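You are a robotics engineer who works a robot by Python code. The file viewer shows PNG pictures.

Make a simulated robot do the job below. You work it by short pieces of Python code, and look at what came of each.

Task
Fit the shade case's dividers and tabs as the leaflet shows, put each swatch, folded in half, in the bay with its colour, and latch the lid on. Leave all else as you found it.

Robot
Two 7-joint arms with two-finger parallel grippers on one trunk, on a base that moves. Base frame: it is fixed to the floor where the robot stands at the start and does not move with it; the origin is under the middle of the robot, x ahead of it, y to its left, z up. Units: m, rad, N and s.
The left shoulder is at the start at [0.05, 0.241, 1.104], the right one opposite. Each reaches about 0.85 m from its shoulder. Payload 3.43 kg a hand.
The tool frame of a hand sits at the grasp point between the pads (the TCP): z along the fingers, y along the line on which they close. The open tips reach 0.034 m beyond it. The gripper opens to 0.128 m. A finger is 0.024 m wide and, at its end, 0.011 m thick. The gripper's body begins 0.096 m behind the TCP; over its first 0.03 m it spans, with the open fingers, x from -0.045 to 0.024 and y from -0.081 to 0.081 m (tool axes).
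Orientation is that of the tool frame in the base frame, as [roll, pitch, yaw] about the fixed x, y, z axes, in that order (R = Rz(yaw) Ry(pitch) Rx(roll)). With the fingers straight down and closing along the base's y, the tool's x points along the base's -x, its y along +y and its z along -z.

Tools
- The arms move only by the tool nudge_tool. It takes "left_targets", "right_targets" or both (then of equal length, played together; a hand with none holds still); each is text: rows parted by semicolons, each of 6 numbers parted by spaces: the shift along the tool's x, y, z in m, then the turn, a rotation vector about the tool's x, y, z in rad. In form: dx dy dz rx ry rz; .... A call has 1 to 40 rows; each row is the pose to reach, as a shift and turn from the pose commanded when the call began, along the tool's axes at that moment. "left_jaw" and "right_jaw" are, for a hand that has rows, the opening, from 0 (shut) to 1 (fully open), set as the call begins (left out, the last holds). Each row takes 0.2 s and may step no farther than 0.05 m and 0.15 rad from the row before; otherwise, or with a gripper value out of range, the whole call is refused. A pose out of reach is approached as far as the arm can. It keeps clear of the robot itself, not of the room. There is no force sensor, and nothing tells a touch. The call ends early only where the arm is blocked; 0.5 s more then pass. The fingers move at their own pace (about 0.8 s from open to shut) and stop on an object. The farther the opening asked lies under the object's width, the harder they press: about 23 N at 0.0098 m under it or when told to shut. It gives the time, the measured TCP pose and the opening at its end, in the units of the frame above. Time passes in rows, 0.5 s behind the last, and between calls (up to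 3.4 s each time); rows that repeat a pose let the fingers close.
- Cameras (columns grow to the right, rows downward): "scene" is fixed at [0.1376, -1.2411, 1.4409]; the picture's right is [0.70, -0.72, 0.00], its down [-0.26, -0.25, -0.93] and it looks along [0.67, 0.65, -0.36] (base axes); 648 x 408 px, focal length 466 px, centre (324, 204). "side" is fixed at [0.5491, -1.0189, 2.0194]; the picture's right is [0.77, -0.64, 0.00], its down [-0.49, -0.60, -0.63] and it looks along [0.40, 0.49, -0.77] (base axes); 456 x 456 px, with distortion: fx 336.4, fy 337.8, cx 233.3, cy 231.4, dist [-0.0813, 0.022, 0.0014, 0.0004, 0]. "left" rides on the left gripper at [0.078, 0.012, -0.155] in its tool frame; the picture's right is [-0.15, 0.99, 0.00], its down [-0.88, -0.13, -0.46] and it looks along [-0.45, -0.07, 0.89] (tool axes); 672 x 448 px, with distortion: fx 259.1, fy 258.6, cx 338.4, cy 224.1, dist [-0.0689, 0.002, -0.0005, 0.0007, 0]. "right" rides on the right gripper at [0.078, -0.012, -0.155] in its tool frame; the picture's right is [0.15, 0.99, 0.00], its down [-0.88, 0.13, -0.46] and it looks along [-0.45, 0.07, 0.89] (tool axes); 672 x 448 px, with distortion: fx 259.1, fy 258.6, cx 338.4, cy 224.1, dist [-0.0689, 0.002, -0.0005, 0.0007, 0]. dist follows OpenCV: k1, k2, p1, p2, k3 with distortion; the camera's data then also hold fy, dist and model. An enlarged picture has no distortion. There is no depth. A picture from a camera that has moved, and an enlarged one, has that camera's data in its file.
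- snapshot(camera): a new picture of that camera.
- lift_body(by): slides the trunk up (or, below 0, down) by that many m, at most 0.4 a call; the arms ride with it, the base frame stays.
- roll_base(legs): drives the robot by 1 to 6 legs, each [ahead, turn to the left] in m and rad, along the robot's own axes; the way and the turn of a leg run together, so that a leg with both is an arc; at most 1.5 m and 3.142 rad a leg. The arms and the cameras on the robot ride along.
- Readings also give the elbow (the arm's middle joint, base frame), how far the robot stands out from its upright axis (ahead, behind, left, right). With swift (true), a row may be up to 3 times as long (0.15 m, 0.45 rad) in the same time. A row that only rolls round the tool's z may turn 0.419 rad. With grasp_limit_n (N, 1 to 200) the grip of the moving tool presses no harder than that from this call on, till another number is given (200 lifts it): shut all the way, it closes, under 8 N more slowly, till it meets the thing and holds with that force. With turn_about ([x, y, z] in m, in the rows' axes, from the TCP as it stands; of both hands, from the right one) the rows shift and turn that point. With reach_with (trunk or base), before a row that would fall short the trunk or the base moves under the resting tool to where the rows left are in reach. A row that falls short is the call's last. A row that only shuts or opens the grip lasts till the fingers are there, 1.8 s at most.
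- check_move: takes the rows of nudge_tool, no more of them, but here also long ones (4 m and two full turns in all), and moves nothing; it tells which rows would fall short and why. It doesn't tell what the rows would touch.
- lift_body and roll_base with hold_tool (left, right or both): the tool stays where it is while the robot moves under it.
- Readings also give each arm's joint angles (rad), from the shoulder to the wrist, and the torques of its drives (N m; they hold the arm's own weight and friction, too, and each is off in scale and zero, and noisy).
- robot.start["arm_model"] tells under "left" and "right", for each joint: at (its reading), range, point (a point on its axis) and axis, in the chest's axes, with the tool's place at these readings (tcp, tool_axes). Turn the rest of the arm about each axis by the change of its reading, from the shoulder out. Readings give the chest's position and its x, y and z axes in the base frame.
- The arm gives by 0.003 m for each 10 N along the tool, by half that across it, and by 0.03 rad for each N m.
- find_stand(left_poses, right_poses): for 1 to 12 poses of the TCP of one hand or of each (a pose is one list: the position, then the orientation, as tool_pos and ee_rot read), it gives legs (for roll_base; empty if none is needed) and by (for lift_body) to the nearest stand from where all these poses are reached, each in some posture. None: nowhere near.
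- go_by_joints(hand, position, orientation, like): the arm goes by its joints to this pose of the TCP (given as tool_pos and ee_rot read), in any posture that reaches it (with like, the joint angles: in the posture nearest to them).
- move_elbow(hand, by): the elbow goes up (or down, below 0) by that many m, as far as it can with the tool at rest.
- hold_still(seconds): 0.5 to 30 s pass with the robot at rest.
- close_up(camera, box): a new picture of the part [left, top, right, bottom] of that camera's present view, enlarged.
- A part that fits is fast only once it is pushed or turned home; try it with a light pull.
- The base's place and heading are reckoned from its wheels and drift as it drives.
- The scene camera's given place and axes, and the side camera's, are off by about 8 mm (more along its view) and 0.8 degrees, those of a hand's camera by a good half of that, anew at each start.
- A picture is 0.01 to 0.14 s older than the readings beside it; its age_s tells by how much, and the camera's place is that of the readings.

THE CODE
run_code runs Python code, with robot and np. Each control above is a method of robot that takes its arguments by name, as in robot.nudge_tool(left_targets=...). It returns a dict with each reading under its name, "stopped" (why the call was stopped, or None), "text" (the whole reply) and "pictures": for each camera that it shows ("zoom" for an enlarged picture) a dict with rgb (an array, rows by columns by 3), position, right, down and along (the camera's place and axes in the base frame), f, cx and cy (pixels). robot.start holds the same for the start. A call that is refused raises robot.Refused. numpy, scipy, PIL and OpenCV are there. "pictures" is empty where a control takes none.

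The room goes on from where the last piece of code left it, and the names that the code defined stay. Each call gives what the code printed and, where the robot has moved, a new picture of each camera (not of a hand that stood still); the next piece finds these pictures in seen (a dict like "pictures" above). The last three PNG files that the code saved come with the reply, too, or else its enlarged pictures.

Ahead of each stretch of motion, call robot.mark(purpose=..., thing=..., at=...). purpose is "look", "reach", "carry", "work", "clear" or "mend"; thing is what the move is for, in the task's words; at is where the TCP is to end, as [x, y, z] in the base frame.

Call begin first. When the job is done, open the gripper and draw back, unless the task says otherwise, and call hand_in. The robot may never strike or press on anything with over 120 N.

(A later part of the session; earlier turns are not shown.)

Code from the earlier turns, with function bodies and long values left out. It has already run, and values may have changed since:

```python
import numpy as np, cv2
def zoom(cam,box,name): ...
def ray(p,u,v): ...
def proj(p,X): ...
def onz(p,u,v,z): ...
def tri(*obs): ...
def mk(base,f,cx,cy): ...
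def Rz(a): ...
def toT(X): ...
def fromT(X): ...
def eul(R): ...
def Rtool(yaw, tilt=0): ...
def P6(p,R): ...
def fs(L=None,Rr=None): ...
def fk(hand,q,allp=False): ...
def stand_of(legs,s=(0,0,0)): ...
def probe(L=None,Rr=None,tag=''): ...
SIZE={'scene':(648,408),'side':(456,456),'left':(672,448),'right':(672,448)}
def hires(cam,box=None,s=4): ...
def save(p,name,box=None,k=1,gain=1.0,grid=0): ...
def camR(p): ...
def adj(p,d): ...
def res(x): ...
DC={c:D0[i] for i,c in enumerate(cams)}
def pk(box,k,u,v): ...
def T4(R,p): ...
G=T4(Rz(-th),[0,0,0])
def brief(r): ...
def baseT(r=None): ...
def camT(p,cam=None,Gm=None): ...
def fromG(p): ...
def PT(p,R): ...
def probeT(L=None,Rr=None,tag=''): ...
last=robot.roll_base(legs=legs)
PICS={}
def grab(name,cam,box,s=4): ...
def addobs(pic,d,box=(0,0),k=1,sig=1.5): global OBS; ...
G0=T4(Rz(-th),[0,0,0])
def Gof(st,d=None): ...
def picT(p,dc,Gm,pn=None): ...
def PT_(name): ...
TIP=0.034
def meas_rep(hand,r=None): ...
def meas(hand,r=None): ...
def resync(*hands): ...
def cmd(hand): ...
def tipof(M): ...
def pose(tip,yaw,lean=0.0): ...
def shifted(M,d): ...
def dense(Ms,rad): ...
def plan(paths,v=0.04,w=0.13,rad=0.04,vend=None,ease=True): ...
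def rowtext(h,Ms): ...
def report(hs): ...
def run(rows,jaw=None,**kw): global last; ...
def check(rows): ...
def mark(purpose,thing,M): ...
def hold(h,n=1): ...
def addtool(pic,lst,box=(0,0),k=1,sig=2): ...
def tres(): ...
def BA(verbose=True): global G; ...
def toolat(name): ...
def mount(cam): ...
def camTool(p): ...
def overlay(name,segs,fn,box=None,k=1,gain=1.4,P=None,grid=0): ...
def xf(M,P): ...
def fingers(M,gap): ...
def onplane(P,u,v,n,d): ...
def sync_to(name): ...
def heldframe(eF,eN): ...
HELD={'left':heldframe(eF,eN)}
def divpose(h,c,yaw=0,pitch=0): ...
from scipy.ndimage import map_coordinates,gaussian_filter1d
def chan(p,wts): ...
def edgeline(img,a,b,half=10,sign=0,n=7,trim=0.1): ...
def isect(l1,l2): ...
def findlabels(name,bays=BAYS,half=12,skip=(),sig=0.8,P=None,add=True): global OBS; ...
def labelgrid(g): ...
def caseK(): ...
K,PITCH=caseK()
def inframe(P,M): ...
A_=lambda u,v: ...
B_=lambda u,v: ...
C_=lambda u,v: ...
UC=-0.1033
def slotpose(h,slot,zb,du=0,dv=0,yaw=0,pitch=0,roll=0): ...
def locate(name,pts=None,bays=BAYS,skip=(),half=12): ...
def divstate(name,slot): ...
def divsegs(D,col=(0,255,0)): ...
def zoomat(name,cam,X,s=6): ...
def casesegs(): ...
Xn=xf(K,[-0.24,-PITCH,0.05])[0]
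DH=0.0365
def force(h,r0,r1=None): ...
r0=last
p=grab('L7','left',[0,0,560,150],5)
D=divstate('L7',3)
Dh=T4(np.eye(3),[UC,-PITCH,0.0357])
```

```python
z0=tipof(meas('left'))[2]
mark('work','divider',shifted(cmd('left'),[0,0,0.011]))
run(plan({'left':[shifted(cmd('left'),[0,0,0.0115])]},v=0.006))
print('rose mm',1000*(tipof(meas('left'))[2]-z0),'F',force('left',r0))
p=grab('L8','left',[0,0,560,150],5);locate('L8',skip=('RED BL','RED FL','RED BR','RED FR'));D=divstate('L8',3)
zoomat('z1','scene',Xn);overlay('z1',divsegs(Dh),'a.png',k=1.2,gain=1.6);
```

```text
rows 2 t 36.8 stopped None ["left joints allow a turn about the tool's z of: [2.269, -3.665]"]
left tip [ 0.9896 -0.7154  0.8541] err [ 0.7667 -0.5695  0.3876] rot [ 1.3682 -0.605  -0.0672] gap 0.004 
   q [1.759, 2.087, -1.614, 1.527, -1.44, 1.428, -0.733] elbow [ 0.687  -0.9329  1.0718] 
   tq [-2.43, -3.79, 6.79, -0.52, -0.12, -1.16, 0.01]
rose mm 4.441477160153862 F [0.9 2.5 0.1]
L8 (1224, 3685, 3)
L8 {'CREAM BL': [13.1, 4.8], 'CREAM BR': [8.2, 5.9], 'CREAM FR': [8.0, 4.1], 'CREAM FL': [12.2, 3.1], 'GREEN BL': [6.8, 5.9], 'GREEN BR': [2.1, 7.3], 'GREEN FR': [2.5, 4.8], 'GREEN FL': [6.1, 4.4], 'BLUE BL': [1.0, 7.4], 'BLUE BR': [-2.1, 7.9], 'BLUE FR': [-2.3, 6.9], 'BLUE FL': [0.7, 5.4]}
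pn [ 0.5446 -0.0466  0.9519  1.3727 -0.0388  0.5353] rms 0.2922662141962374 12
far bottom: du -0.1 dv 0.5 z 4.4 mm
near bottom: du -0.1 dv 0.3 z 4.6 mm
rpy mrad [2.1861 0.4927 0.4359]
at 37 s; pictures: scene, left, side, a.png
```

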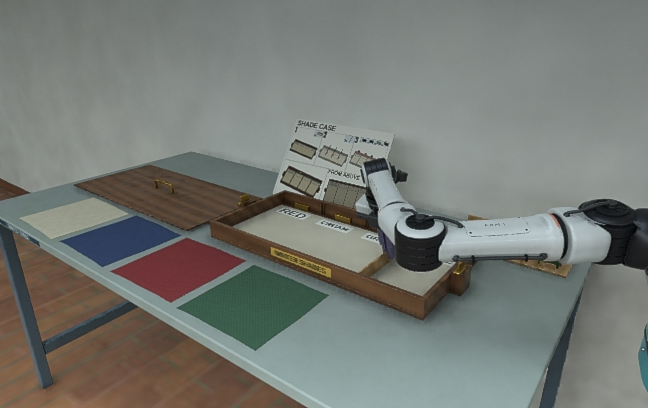

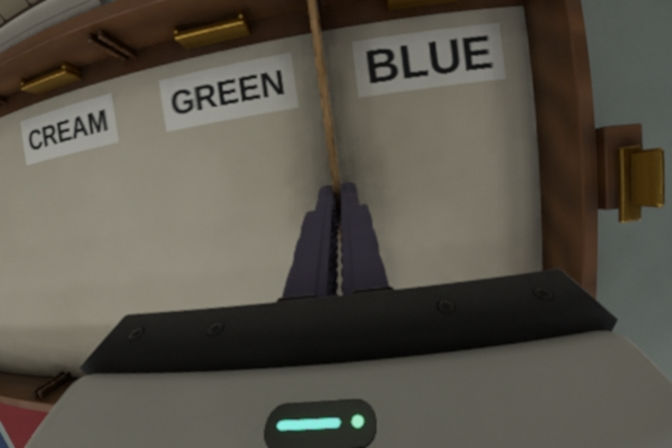

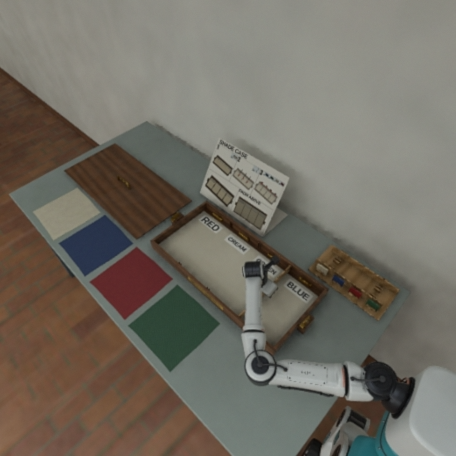

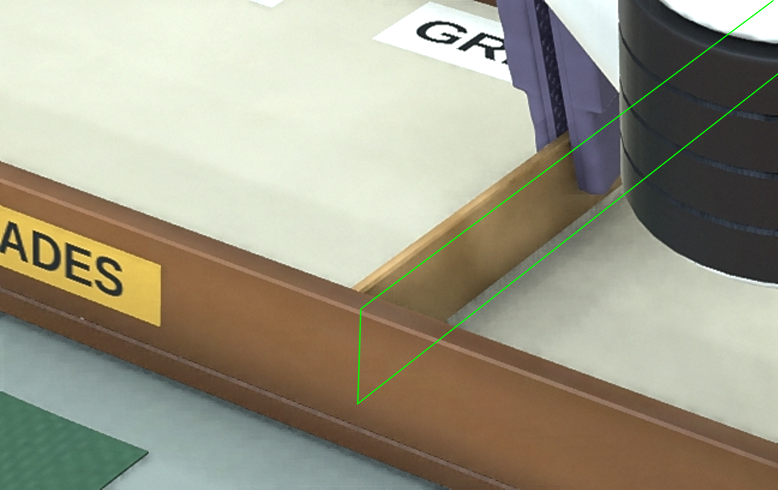

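```python
C0=shifted(cmd('left'),[0,-0.0003,-0.0045])   # command at which the bottom is at label height
mark('work','divider',shifted(C0,[0,0,-0.002]))
run(plan({'left':[shifted(C0,[0,0,0.020]),shifted(C0,[0,0,0.002]),shifted(C0,[0,0,-0.017])]},v=[0.008,0.009,0.005],rad=0,ease=False))
print('F',force('left',r0))
p=grab('L9','left',[0,0,560,150],5);locate('L9',skip=('RED BL','RED FL','RED BR','RED FR'));D=divstate('L9',3)
zoomat('z1','scene',Xn);overlay('z1',divsegs(Dh),'a.png',k=1.2,gain=1.6);
zoomat('z2','side',xf(K,[0.03,-PITCH,0.03])[0],6);overlay('z2',[],'b.png',k=2,gain=1.8);
```

```text
rows 8 t 38.6 stopped None ["left joints allow a turn about the tool's z of: [2.269, -3.665]"]
left tip [ 0.9905 -0.7151  0.8419] err [ 1.176  -0.224   9.4876] rot [  8.8961 -17.5932   0.7213] gap 0.0044 
   q [1.81, 2.103, -1.691, 1.532, -1.457, 1.377, -0.747] elbow [ 0.6864 -0.931   1.0681] 
   tq [-6.11, -2.92, -0.61, -0.41, -0.61, 0.29, 0.01]
F [  2.5   0.4 -18.8]
L9 (1224, 3685, 3)
L9 {'CREAM BL': [3.5, -5.1], 'CREAM BR': [2.3, -4.9], 'CREAM FR': [2.1, -5.1], 'CREAM FL': [3.1, -5.4], 'GREEN BL': [2.3, -5.2], 'GREEN BR': [1.0, -4.5], 'GREEN FR': [1.4, -5.7], 'GREEN FL': [1.8, -5.3], 'BLUE BL': [1.1, -4.8], 'BLUE BR': [1.2, -4.9], 'BLUE FR': [0.8, -4.6], 'BLUE FL': [1.0, -5.4]}
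pn [-0.7957  0.182   0.2095  0.52   -0.2328  0.4916] rms 0.30474614772498343 12
far bottom: du 2.1 dv 0.2 z -4.4 mm
near bottom: du 2.1 dv -0.2 z -9.5 mm
rpy mrad [ 10.4472 -16.2056   1.3036]
at 39 s; pictures: scene, left, side, a.png, b.png
```

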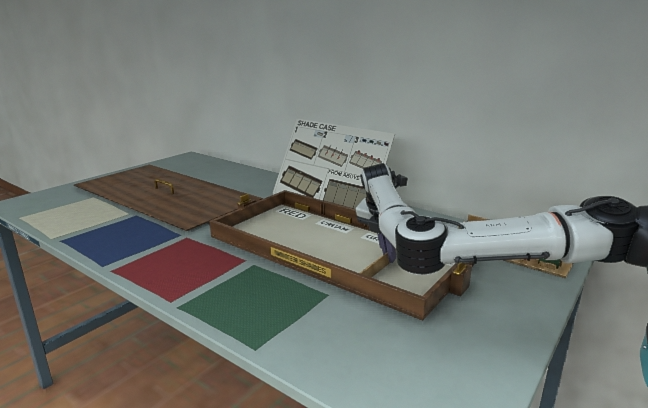

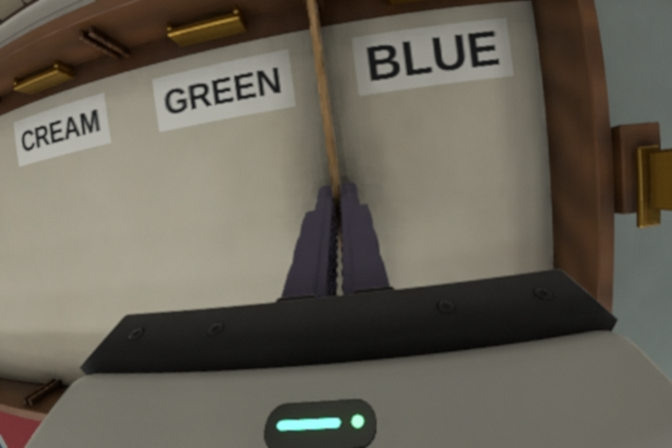

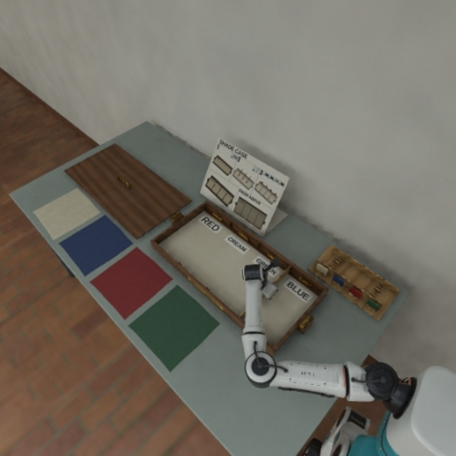

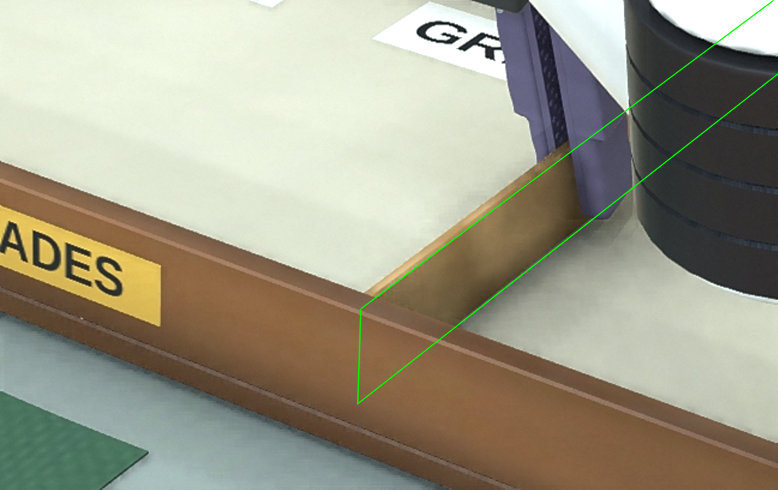

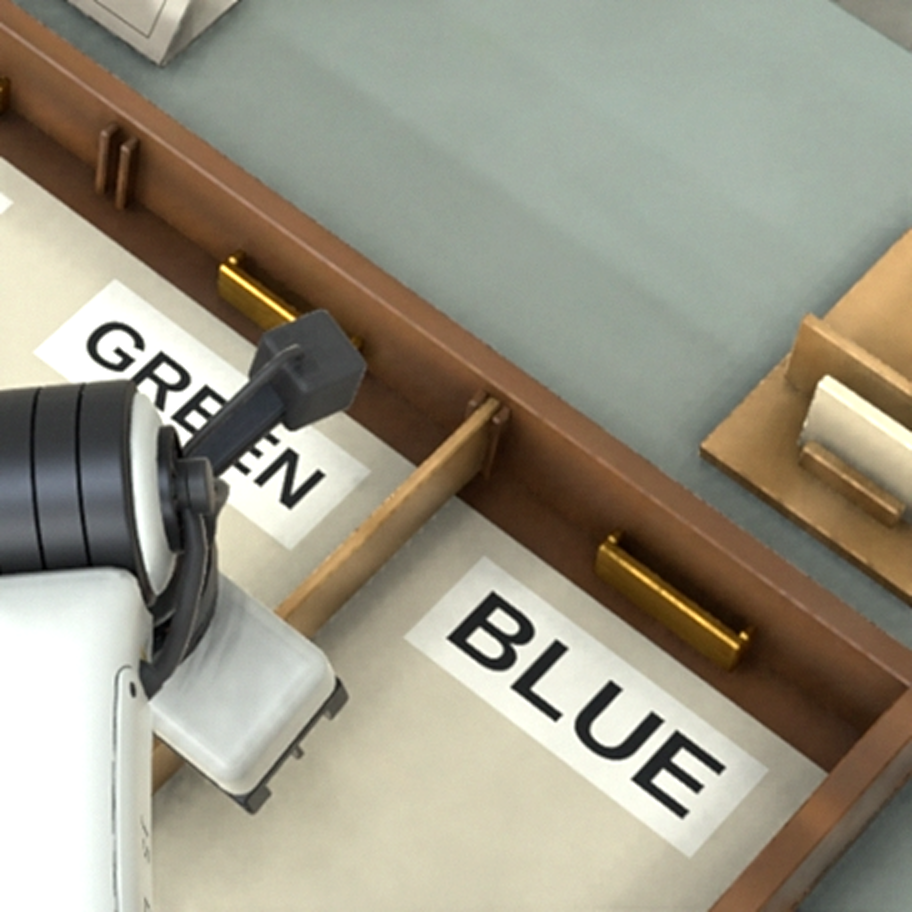

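```python
z0=tipof(meas('left'))[2]
mark('work','divider',shifted(cmd('left'),[0,0,0.0125]))
run(plan({'left':[shifted(cmd('left'),[0,0,0.0125])]},v=0.005))
print('rose mm',1000*(tipof(meas('left'))[2]-z0),'F',force('left',r0))
zoomat('z1','scene',Xn);overlay('z1',divsegs(Dh),'a.png',k=1.2,gain=1.6);
zoomat('z2','side',xf(K,[0.03,-PITCH,0.03])[0],6);overlay('z2',[],'b.png',k=2,gain=1.8);
```

```text
rows 5 t 39.9 stopped None ["left joints allow a turn about the tool's z of: [2.269, -3.665]"]
left tip [ 0.9898 -0.715   0.8439] err [ 0.6934 -0.0595 -0.9124] rot [ 5.1429 -9.5972  0.3124] gap 0.004 
   q [1.799, 2.101, -1.674, 1.532, -1.456, 1.395, -0.744] elbow [ 0.6893 -0.9336  1.072 ] 
   tq [-2.93, -2.7, 6.17, -0.8, -0.15, -0.16, -0.07]
rose mm 2.0034860165349944 F [-2.4  0.2  1. ]
at 40 s; pictures: scene, side, a.png, b.png
```

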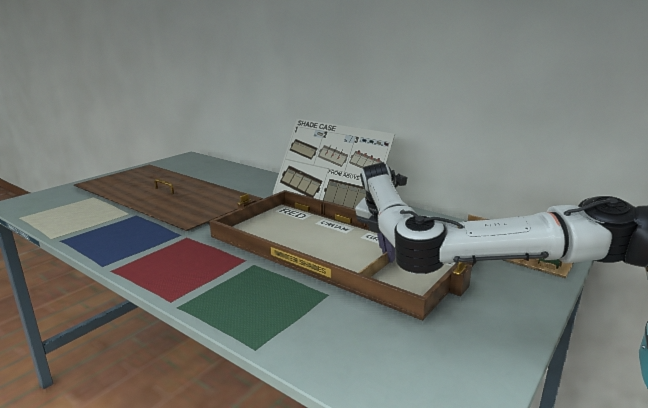

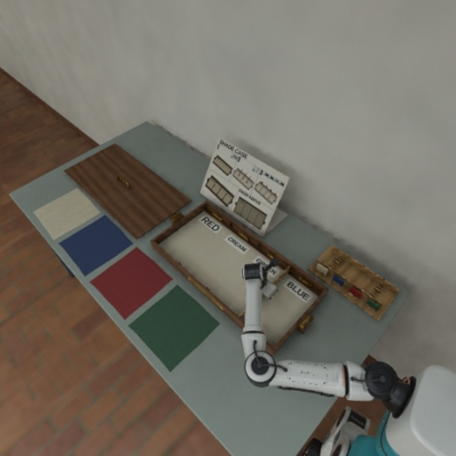

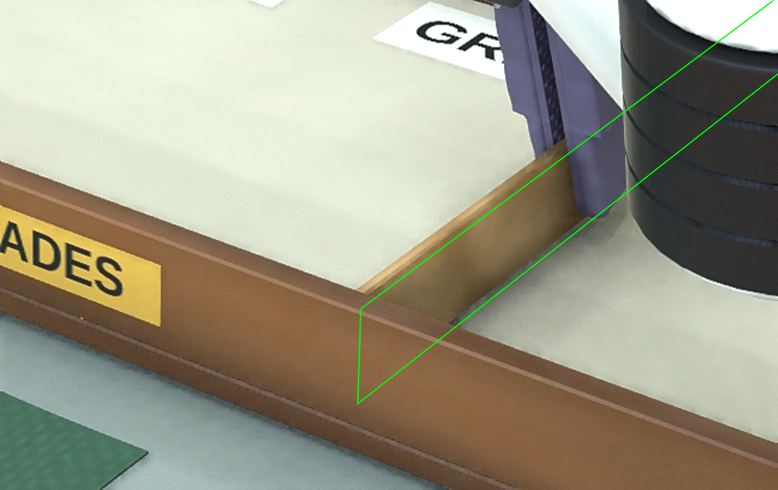

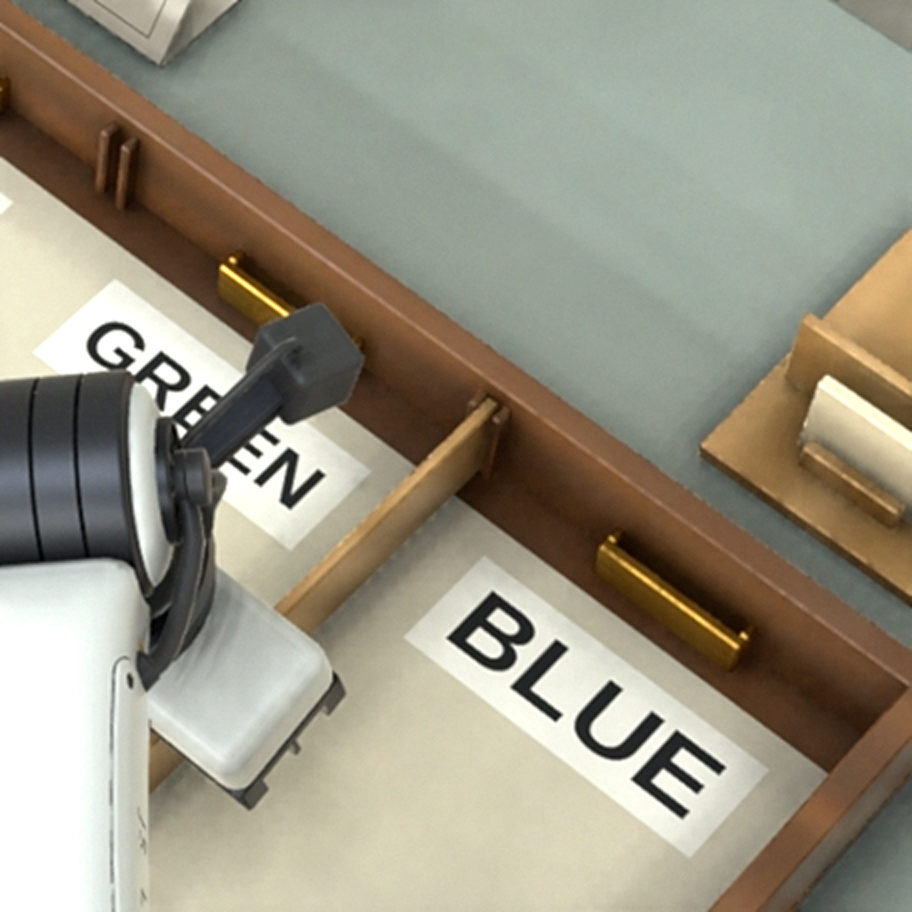

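```python
def kpose(p,yaw,lean=0.0): return K@pose(p,yaw,lean)
def ktip(h): return xf(np.linalg.inv(K),tipof(meas(h)))[0]
top=kpose([UC,-PITCH,0.0357+0.012],np.pi,0)
mark('work','divider',top)
c=cmd('left')
rows=plan({'left':[shifted(c,[0,0,0.035]),top]},v=0.015,w=0.09,rad=0.01)
rows['left']=[shifted(c,[0,0,-0.002]),shifted(c,[0,0,-0.002])]+rows['left']
check(rows)
run(rows,jaw=0.011)
p=grab('L10','left',[0,0,600,190],5);locate('L10',skip=('RED BL','RED FL','RED BR','RED FR'))
save(p,'c.png',k=0.4,gain=1.6)
zoomat('z1','scene',Xn);overlay('z1',divsegs(Dh),'a.png',k=1.2,gain=1.6);
zoomat('z2','side',xf(K,[0.03,-PITCH,0.03])[0],6);overlay('z2',divsegs(Dh),'b.png',k=2,gain=1.8);
```

```text
10 rows: every row is in reach
rows 10 t 42.1 stopped None ["left joints allow a turn about the tool's z of: [2.269, -3.491]"]
left tip [ 0.9868 -0.7151  0.879 ] err [-0.3871 -0.2145 -1.1022] rot [-1.7058 -2.9839  6.391 ] gap 0.0111 
   q [1.627, 1.852, -1.461, 1.436, -1.606, 1.73, -0.576] elbow [ 0.7488 -0.8963  1.1019] 
   tq [0.17, -1.78, 5.68, -0.88, -0.06, -0.19, 0.01]
L10 (1448, 3965, 3)
L10 {'CREAM BL': [-7.5, 2.9], 'CREAM BR': [-5.3, 3.7], 'CREAM FR': [-4.7, 4.2], 'CREAM FL': [-6.4, 3.6], 'GREEN BL': [-4.4, 3.8], 'GREEN BR': [-1.8, 4.2], 'GREEN FR': [-1.4, 5.2], 'GREEN FL': [-3.7, 4.3], 'BLUE BL': [-0.1, 4.7], 'BLUE BR': [3.0, 5.0], 'BLUE FR': [2.1, 6.0], 'BLUE FL': [-0.3, 5.1]}
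pn [ 0.7255 -0.3269 -1.083   0.3708  0.0744  0.9242] rms 0.13756554573063812 12
at 42 s; pictures: scene, left, side, c.png, a.png, b.png
```

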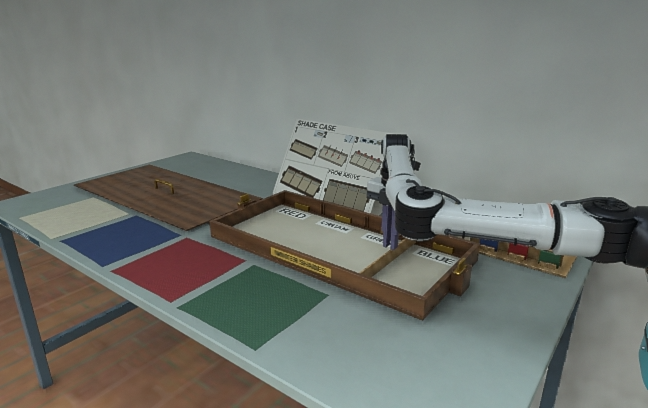

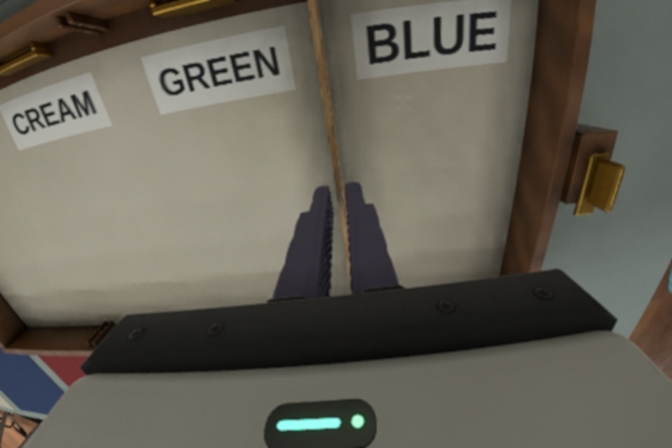

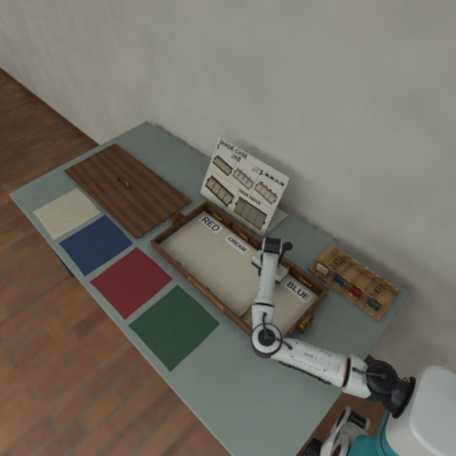

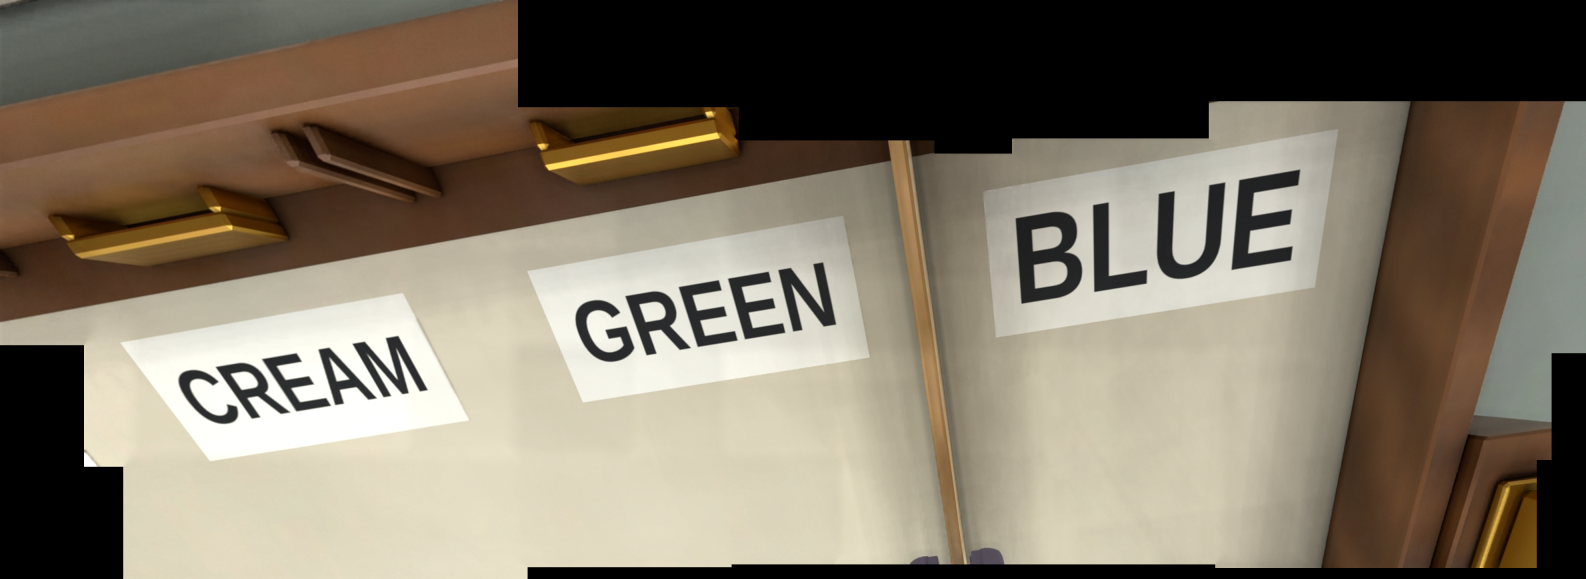

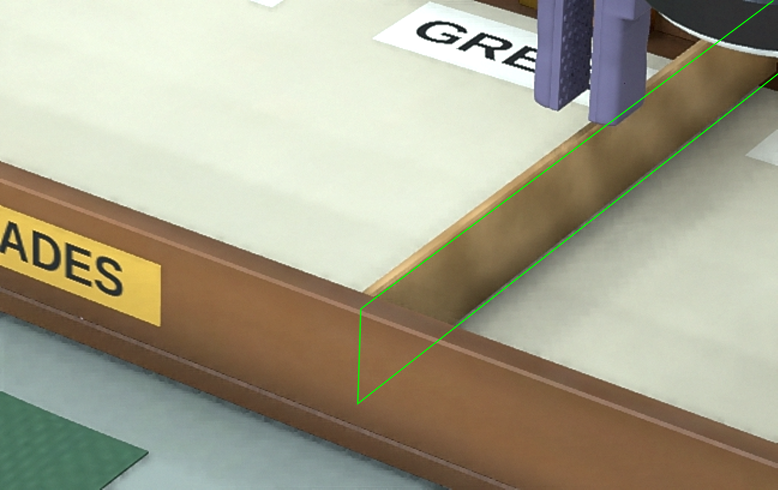

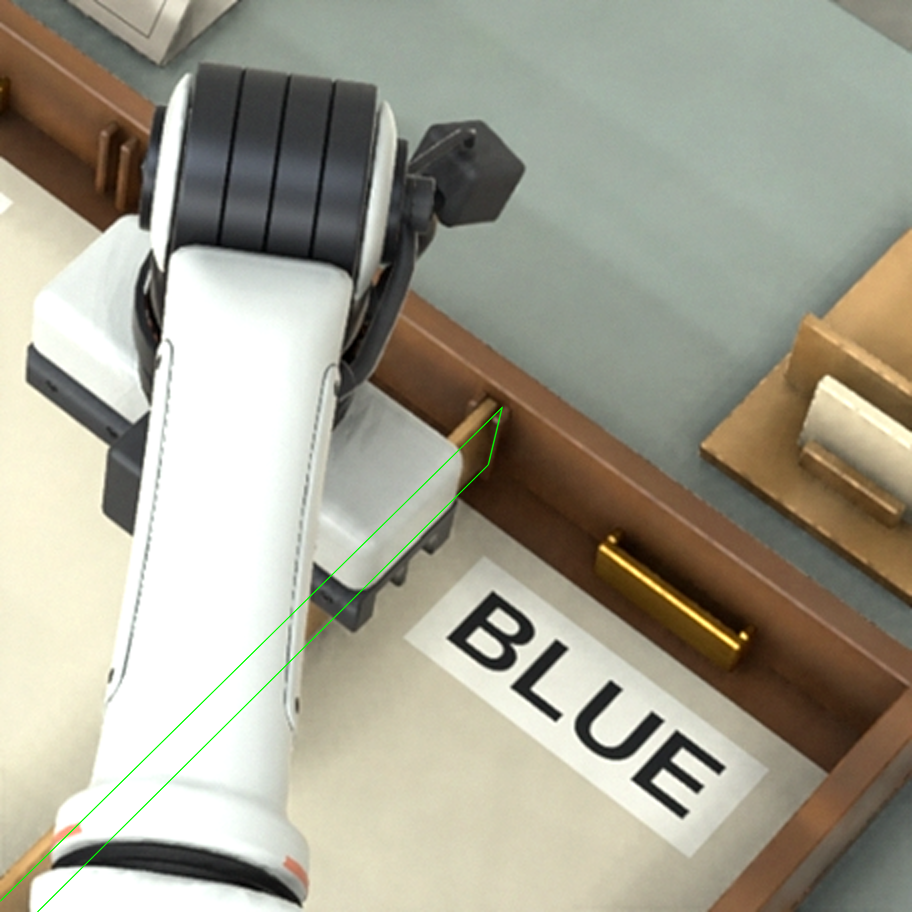

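```python
save(PICS['z1'],'a.png',box=[280,100,640,310],k=3.5,gain=1.6)
ref_rest=PICS['z1']
P=inframe(PT_('z1'),K)
def divheight(name,v0,us=(-0.2,-0.16,-0.12,-0.08,-0.04,0.0)):
    """brightness down the divider's -v face, from the scene picture"""
    P=inframe(PT_(name),K);img=chan(PICS[name],[.3,.4,.3]);zs=np.arange(-0.006,0.050,0.00025);out=[]
    for u in us:
        pr=0
        for du in np.linspace(-.012,.012,13):
            uv=proj(P,np.c_[np.full(len(zs),u+du),np.full(len(zs),v0-0.0025),zs]);pr=pr+map_coordinates(img,[uv[:,1],uv[:,0]],order=1)/13
        out.append(pr)
    return zs,np.array(out)
zs,pr=divheight('z1',-PITCH,(-0.19,-0.15))
for a_ in pr: print([(round(z*1000,1),int(x)) for z,x in zip(zs[::2],a_[::2]) if z<0.006 or z>0.033])
```

```text
[(np.float64(-6.0), 70), (np.float64(-5.5), 70), (np.float64(-5.0), 68), (np.float64(-4.5), 67), (np.float64(-4.0), 67), (np.float64(-3.5), 66), (np.float64(-3.0), 65), (np.float64(-2.5), 64), (np.float64(-2.0), 63), (np.float64(-1.5), 63), (np.float64(-1.0), 62), (np.float64(-0.5), 62), (np.float64(0.0), 60), (np.float64(0.5), 55), (np.float64(1.0), 44), (np.float64(1.5), 40), (np.float64(2.0), 40), (np.float64(2.5), 41), (np.float64(3.0), 41), (np.float64(3.5), 42), (np.float64(4.0), 42), (np.float64(4.5), 43), (np.float64(5.0), 44), (np.float64(5.5), 44), (np.float64(33.0), 70), (np.float64(33.5), 70), (np.float64(34.0), 71), (np.float64(34.5), 71), (np.float64(35.0), 71), (np.float64(35.5), 71), (np.float64(36.0), 72), (np.float64(36.5), 77), (np.float64(37.0), 86), (np.float64(37.5), 91), (np.float64(38.0), 92), (np.float64(38.5), 98), (np.float64(39.0), 108), (np.float64(39.5), 111), (np.float64(40.0), 110), (np.float64(40.5), 108), (np.float64(41.0), 105), (np.float64(41.5), 105), (np.float64(42.0), 120),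 (np.float64(42.5), 136), (np.float64(43.0), 138), (np.float64(43.5), 138), (np.float64(44.0), 138), (np.float64(44.5), 138), (np.float64(45.0), 139), (np.float64(45.5), 139), (np.float64(46.0), 139), (np.float64(46.5), 140), (np.float64(47.0), 141), (np.float64(47.5), 141), (np.float64(48.0), 142), (np.float64(48.5), 142), (np.float64(49.0), 143), (np.float64(49.5), 143)]
[(np.float64(-6.0), 81), (np.float64(-5.5), 79), (np.float64(-5.0), 78), (np.float64(-4.5), 76), (np.float64(-4.0), 75), (np.float64(-3.5), 73), (np.float64(-3.0), 71), (np.float64(-2.5), 70), (np.float64(-2.0), 68), (np.float64(-1.5), 66), (np.float64(-1.0), 65), (np.float64(-0.5), 64), (np.float64(0.0), 63), (np.float64(0.5), 57), (np.float64(1.0), 47), (np.float64(1.5), 44), (np.float64(2.0), 44), (np.float64(2.5), 45), (np.float64(3.0), 47), (np.float64(3.5), 48), (np.float64(4.0), 49), (np.float64(4.5), 50), (np.float64(5.0), 50), (np.float64(5.5), 51), (np.float64(33.0), 64), (np.float64(33.5), 64), (np.float64(34.0), 64), (np.float64(34.5), 65), (np.float64(35.0), 65), (np.float64(35.5), 64), (np.float64(36.0), 65), (np.float64(36.5), 68), (np.float64(37.0), 72), (np.float64(37.5), 77), (np.float64(38.0), 79), (np.float64(38.5), 84), (np.float64(39.0), 93), (np.float64(39.5), 97), (np.float64(40.0), 97), (np.float64(40.5), 97), (np.float64(41.0), 95), (np.float64(41.5), 96), (np.float64(42.0), 112), (np.float64(42.5), 133), (np.float64(43.0), 136), (np.float64(43.5), 135), (np.float64(44.0), 135), (np.float64(44.5), 135), (np.float64(45.0), 135), (np.float64(45.5), 135), (np.float64(46.0), 136), (np.float64(46.5), 136), (np.float64(47.0), 136), (np.float64(47.5), 136), (np.float64(48.0), 137), (np.float64(48.5), 137), (np.float64(49.0), 138), (np.float64(49.5), 138)]
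at 42 s; pictures: a.png
```

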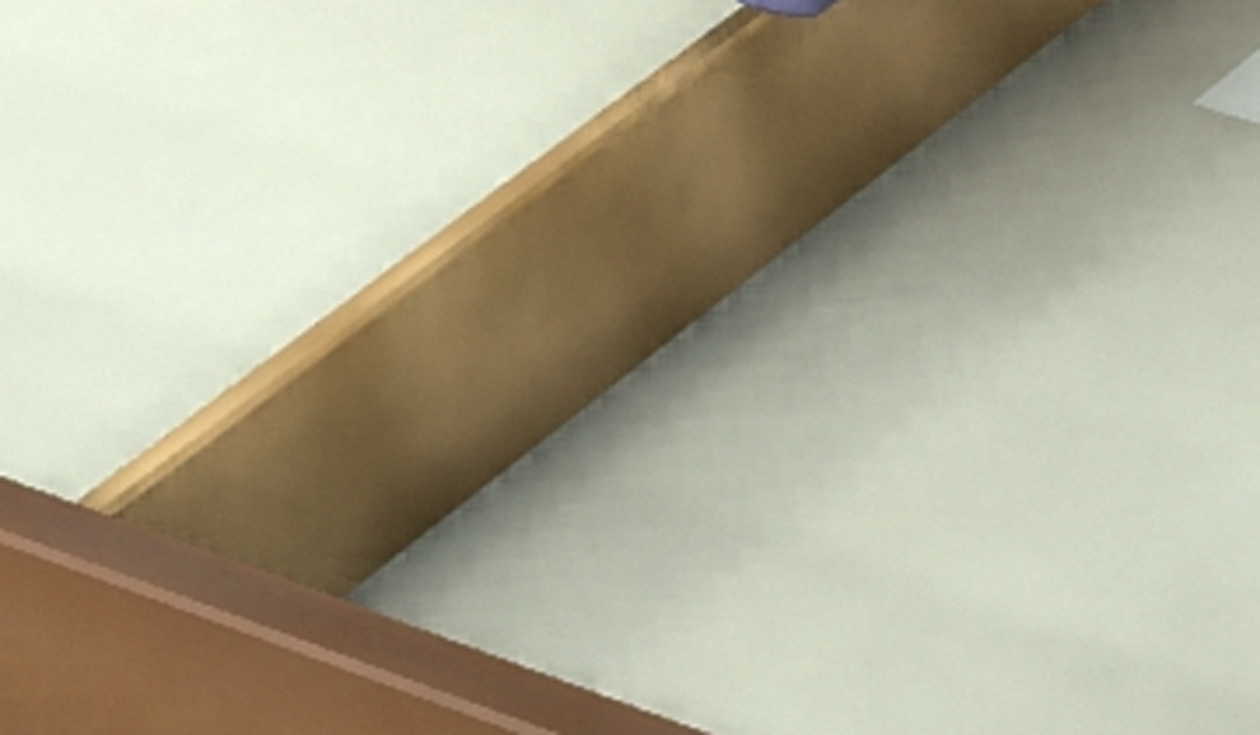

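```python
r1=last
c=cmd('left');print(ktip('left'))
rows={'left':[c,shifted(c,[0,0,-0.003])]+[shifted(c,[0,0,-z]) for z in(0.007,0.011,0.015,0.019,0.023,0.026,0.028)]}
mark('work','divider',shifted(c,[0,0,-0.011]))
run(rows,jaw=0.0)
print('F',force('left',r1),ktip('left'))
zoomat('z1','scene',Xn);overlay('z1',divsegs(Dh),'a.png',k=1.5,gain=1.6);
def edges(name,v0,us=(-0.19,-0.15)):
    zs,pr=divheight(name,v0,us);g=gaussian_filter1d(pr,2,axis=1,order=1)
    lo=zs<0.015;hi=zs>0.03
    return [(round(1000*zs[lo][np.argmin(x[lo])],2),round(1000*zs[hi][np.argmax(x[hi])],2)) for x in g]
PICS['rest']=ref_rest
print(edges('rest',-PITCH),edges('z1',-PITCH))
```

```text
[-0.1036 -0.1708  0.0466]
rows 9 t 44.5 stopped None ["left joints allow a turn about the tool's z of: [2.269, -3.491]"]
left tip [ 0.987  -0.7157  0.8688] err [-0.3063 -1.1342 16.6979] rot [ 6.5148 -6.9226  9.4165] gap 0.0003 
   q [1.606, 1.855, -1.491, 1.436, -1.595, 1.677, -0.578] elbow [ 0.7497 -0.8995  1.1063] 
   tq [-7.05, -1.94, -5.25, -0.14, 0.8, -1.05, 0.08]
F [  3.8  -0.7 -38.3] [-0.1034 -0.1714  0.0364]
[(np.float64(0.75), np.float64(42.0)), (np.float64(0.75), np.float64(42.0))] [(np.float64(0.5), np.float64(41.25)), (np.float64(0.5), np.float64(41.25))]
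at 45 s; pictures: scene, right, left, side, a.png
```

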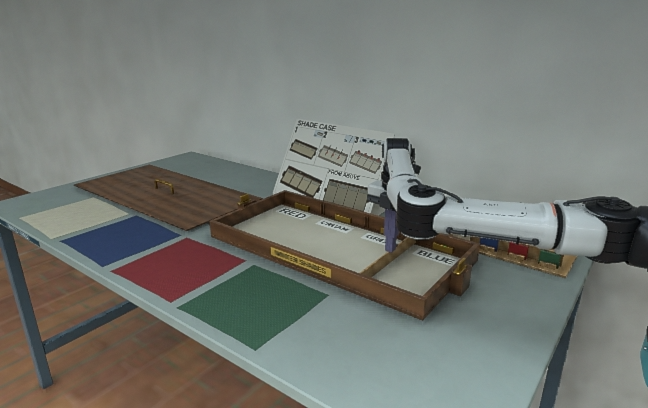

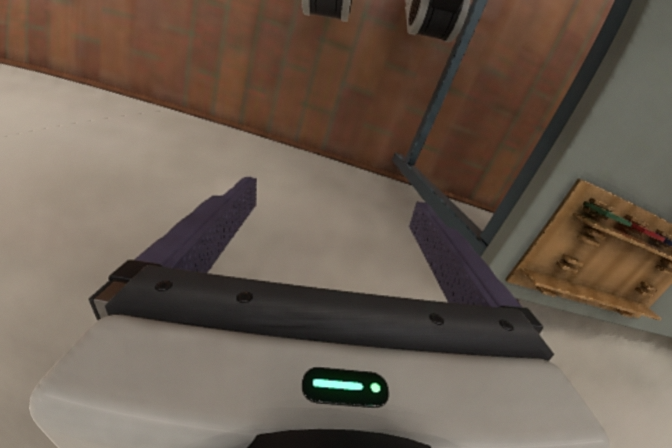

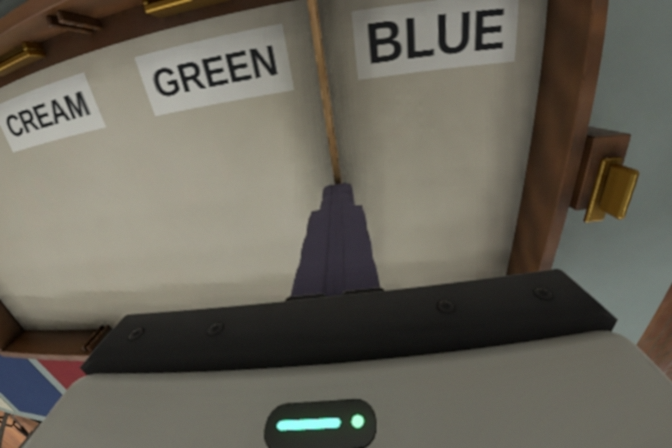

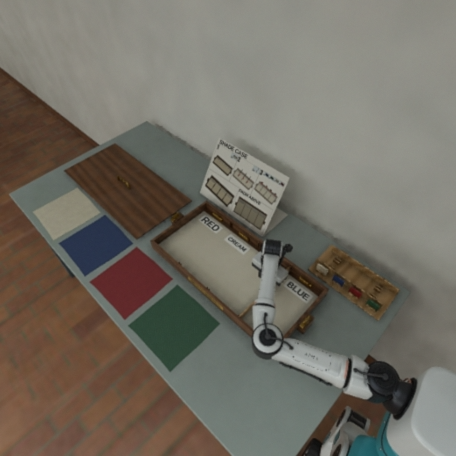

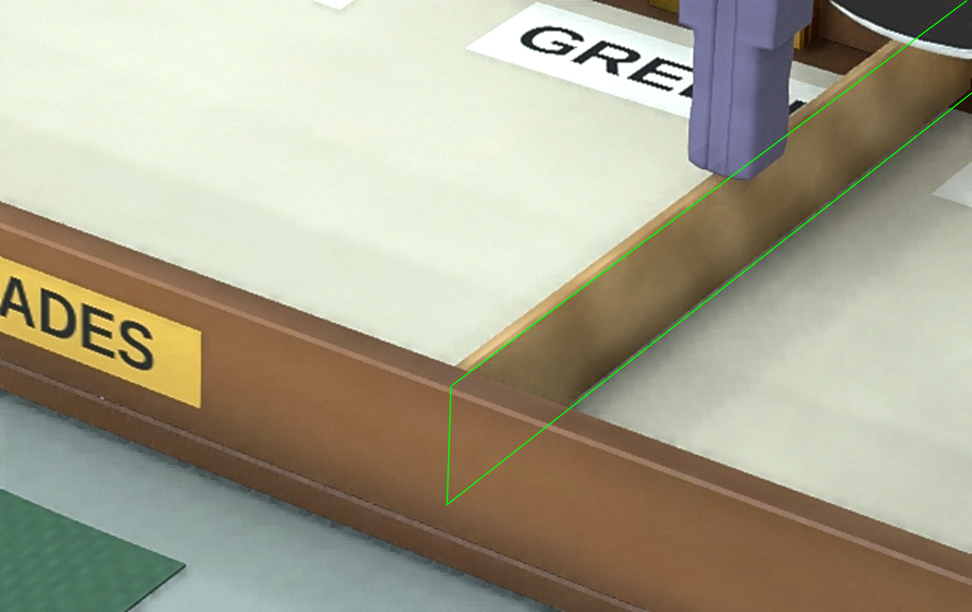

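```python
mark('work','divider',shifted(c,[0,0,-0.025]))
run({'left':[shifted(c,[0,0,-z]) for z in(0.020,0.010,0.004)]})
run({'left':[shifted(c,[0,0,-z]) for z in(0.003,0.004,0.009,0.017,0.023,0.025)]},jaw=0.011)
run(hold('left'),jaw=0.0,grasp_limit_n=4)
r1=last;z0=ktip('left')[2]
run({'left':[shifted(c,[0,0,-z]) for z in(0.023,0.020,0.018)]})
print('F',force('left',r1),'rose',ktip('left')[2]-z0)
zoomat('z1','scene',Xn);overlay('z1',divsegs(Dh),'a.png',k=1.5,gain=1.6);print(edges('z1',-PITCH))
```

```text
rows 3 t 45.6 stopped None ["left joints allow a turn about the tool's z of: [2.443, -3.491]"]
left tip [ 0.9873 -0.714   0.8767] err [0.1526 0.8238 0.5976] rot [-0.709  -1.9784  9.3927] gap 0.0003 
   q [1.599, 1.85, -1.454, 1.433, -1.595, 1.712, -0.576] elbow [ 0.7523 -0.8941  1.103 ] 
   tq [1.07, -1.77, 5.27, -0.99, 0.07, -0.32, -0.04]
rows 6 t 47.0 stopped None ["left joints allow a turn about the tool's z of: [2.443, -3.491]"]
left tip [ 0.9866 -0.7154  0.8556] err [-0.5259 -0.502   0.4978] rot [-0.709  -1.9784  9.3927] gap 0.011 
   q [1.588, 1.861, -1.504, 1.445, -1.583, 1.651, -0.572] elbow [ 0.7475 -0.8957  1.1021] 
   tq [0.3, -1.36, 5.36, -1.2, 0.04, -0.3, -0.02]
rows 1 t 48.2 stopped None ["left joints allow a turn about the tool's z of: [2.443, -3.491]"]
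left tip [ 0.9874 -0.7151  0.8543] err [ 0.3193 -0.2097 -0.8022] rot [-0.711  -1.9779  7.3927] gap 0.0047 
   q [1.587, 1.861, -1.506, 1.443, -1.583, 1.649, -0.574] elbow [ 0.7472 -0.8958  1.1008] 
   tq [0.38, -1.51, 5.78, -1.06, -0.06, -0.31, 0.03]
rows 3 t 49.1 stopped None ["left joints allow a turn about the tool's z of: [2.443, -3.491]"]
left tip [ 0.9874 -0.7159  0.8621] err [ 0.3145 -1.0149 -0.0021] rot [-0.711  -1.9779  7.3927] gap 0.0047 
   q [1.587, 1.859, -1.484, 1.443, -1.587, 1.672, -0.574] elbow [ 0.7472 -0.8958  1.1008] 
   tq [0.74, -1.62, 5.7, -0.98, -0.05, -0.28, 0.04]
F [ 0.  -0.1  0.3] rose 0.007800106443584198
[(np.float64(7.5), np.float64(48.75)), (np.float64(7.5), np.float64(48.75))]
at 49 s; pictures: scene, right, left, side, a.png
```

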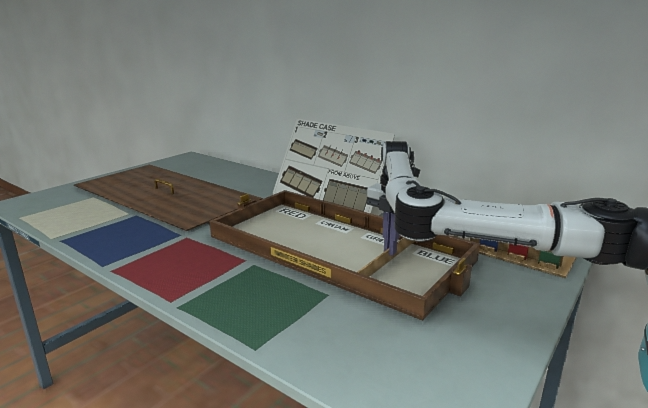

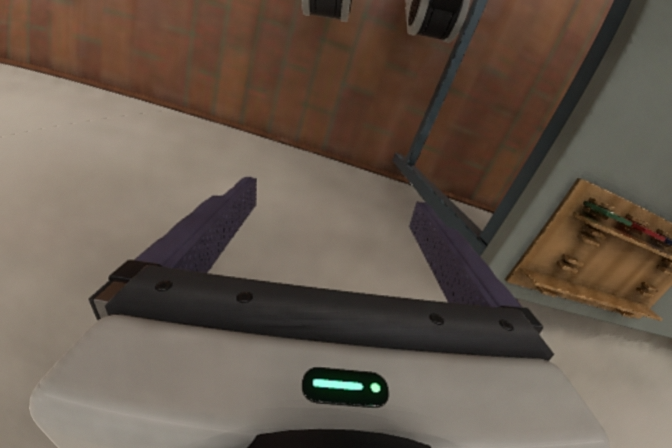

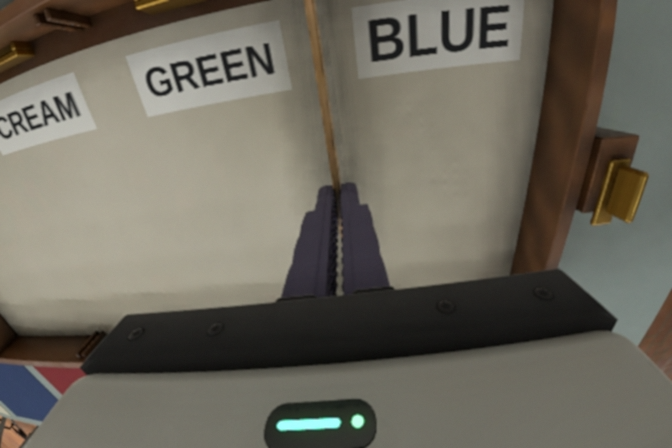

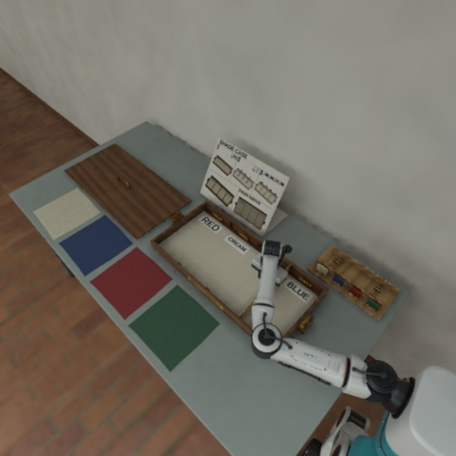

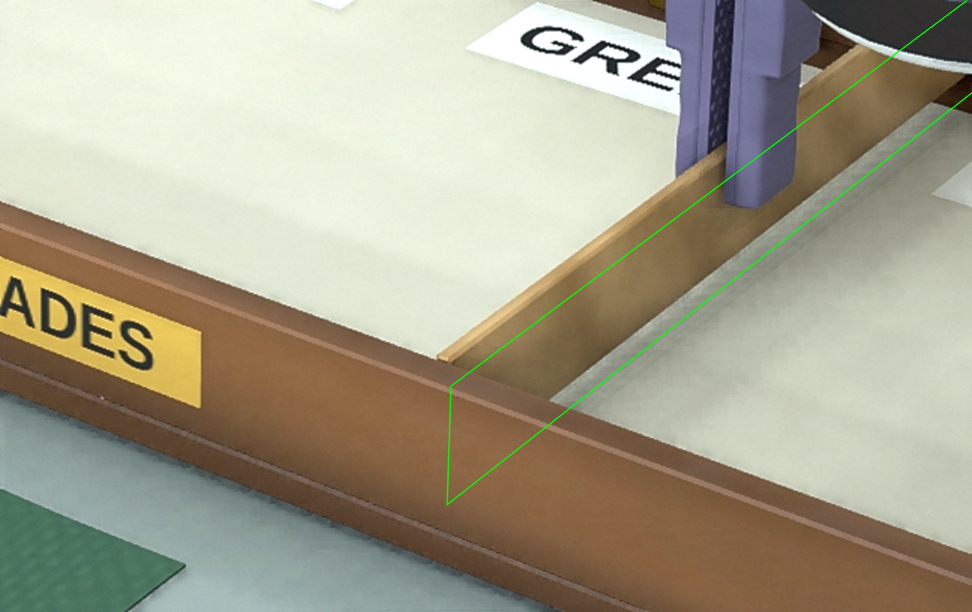

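```python
Cg=shifted(c,[0,0,-0.025])   # command with the divider on the floor
mark('mend','divider',shifted(Cg,[0,0,0.05]))
rows={'left':[shifted(Cg,[0,0,z]) for z in(0.007,0.012,0.025,0.045,0.064,0.072,0.068,0.056,0.048)]}
run(rows,jaw=0.0,grasp_limit_n=200)
p=grab('L11','left',[0,0,600,190],5);locate('L11',skip=('RED BL','RED FL','RED BR','RED FR'))
Mt=np.linalg.inv(K)@toolat('L11');print(tipof(Mt),eul(Mt[:3,:3]))
DH=0.038
x=np.array([1,0,0.]);HELD['left']=T4(np.diag([1,-1,-1.]),[0.0,0,TIP-0.0145])
D=divstate('L11',3)
save(p,'c.png',box=[1900,300,2900,1400],k=0.9,gain=1.6)
zoomat('z1','scene',Xn);overlay('z1',divsegs(D),'a.png',k=1.8,gain=1.6)
zoomat('z2','side',xf(K,[0.03,-PITCH,0.05])[0],6);overlay('z2',divsegs(D),'b.png',k=2,gain=1.8);
```

```text
rows 9 t 51.3 stopped None ["left joints allow a turn about the tool's z of: [2.269, -3.491]"]
left tip [ 0.986  -0.7152  0.9028] err [-1.1066 -0.3185 -0.3022] rot [-0.7167 -0.9784  9.3929] gap 0.0047 
   q [1.656, 1.836, -1.405, 1.426, -1.628, 1.812, -0.578] elbow [ 0.755  -0.8932  1.101 ] 
   tq [0.22, -1.69, 5.78, -0.56, 0.09, -0.23, -0.03]
L11 (1448, 3965, 3)
L11 {'CREAM BL': [15.9, 3.6], 'CREAM BR': [11.3, 5.4], 'CREAM FR': [9.5, 3.2], 'CREAM FL': [13.3, 2.0], 'GREEN BL': [9.3, 5.9], 'GREEN BR': [5.6, 7.2], 'GREEN FR': [4.7, 5.4], 'GREEN FL': [7.8, 3.8], 'BLUE BL': [4.5, 8.0], 'BLUE BR': [1.7, 9.1], 'BLUE FR': [1.3, 7.2], 'BLUE FL': [3.7, 5.7]}
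pn [ 0.8896  0.263   0.6384  2.0568 -0.0917  0.9297] rms 0.14473201165051347 12
[-0.1035 -0.1706  0.0705] [ 3.1406 -0.0002  0.0077]
far bottom: du -0.2 dv 1.1 z 47.0 mm
near bottom: du -0.2 dv -1.3 z 47.0 mm
rpy mrad [-0.9976 -0.2148  7.6816]
at 51 s; pictures: scene, left, side, c.png, a.png, b.png
```

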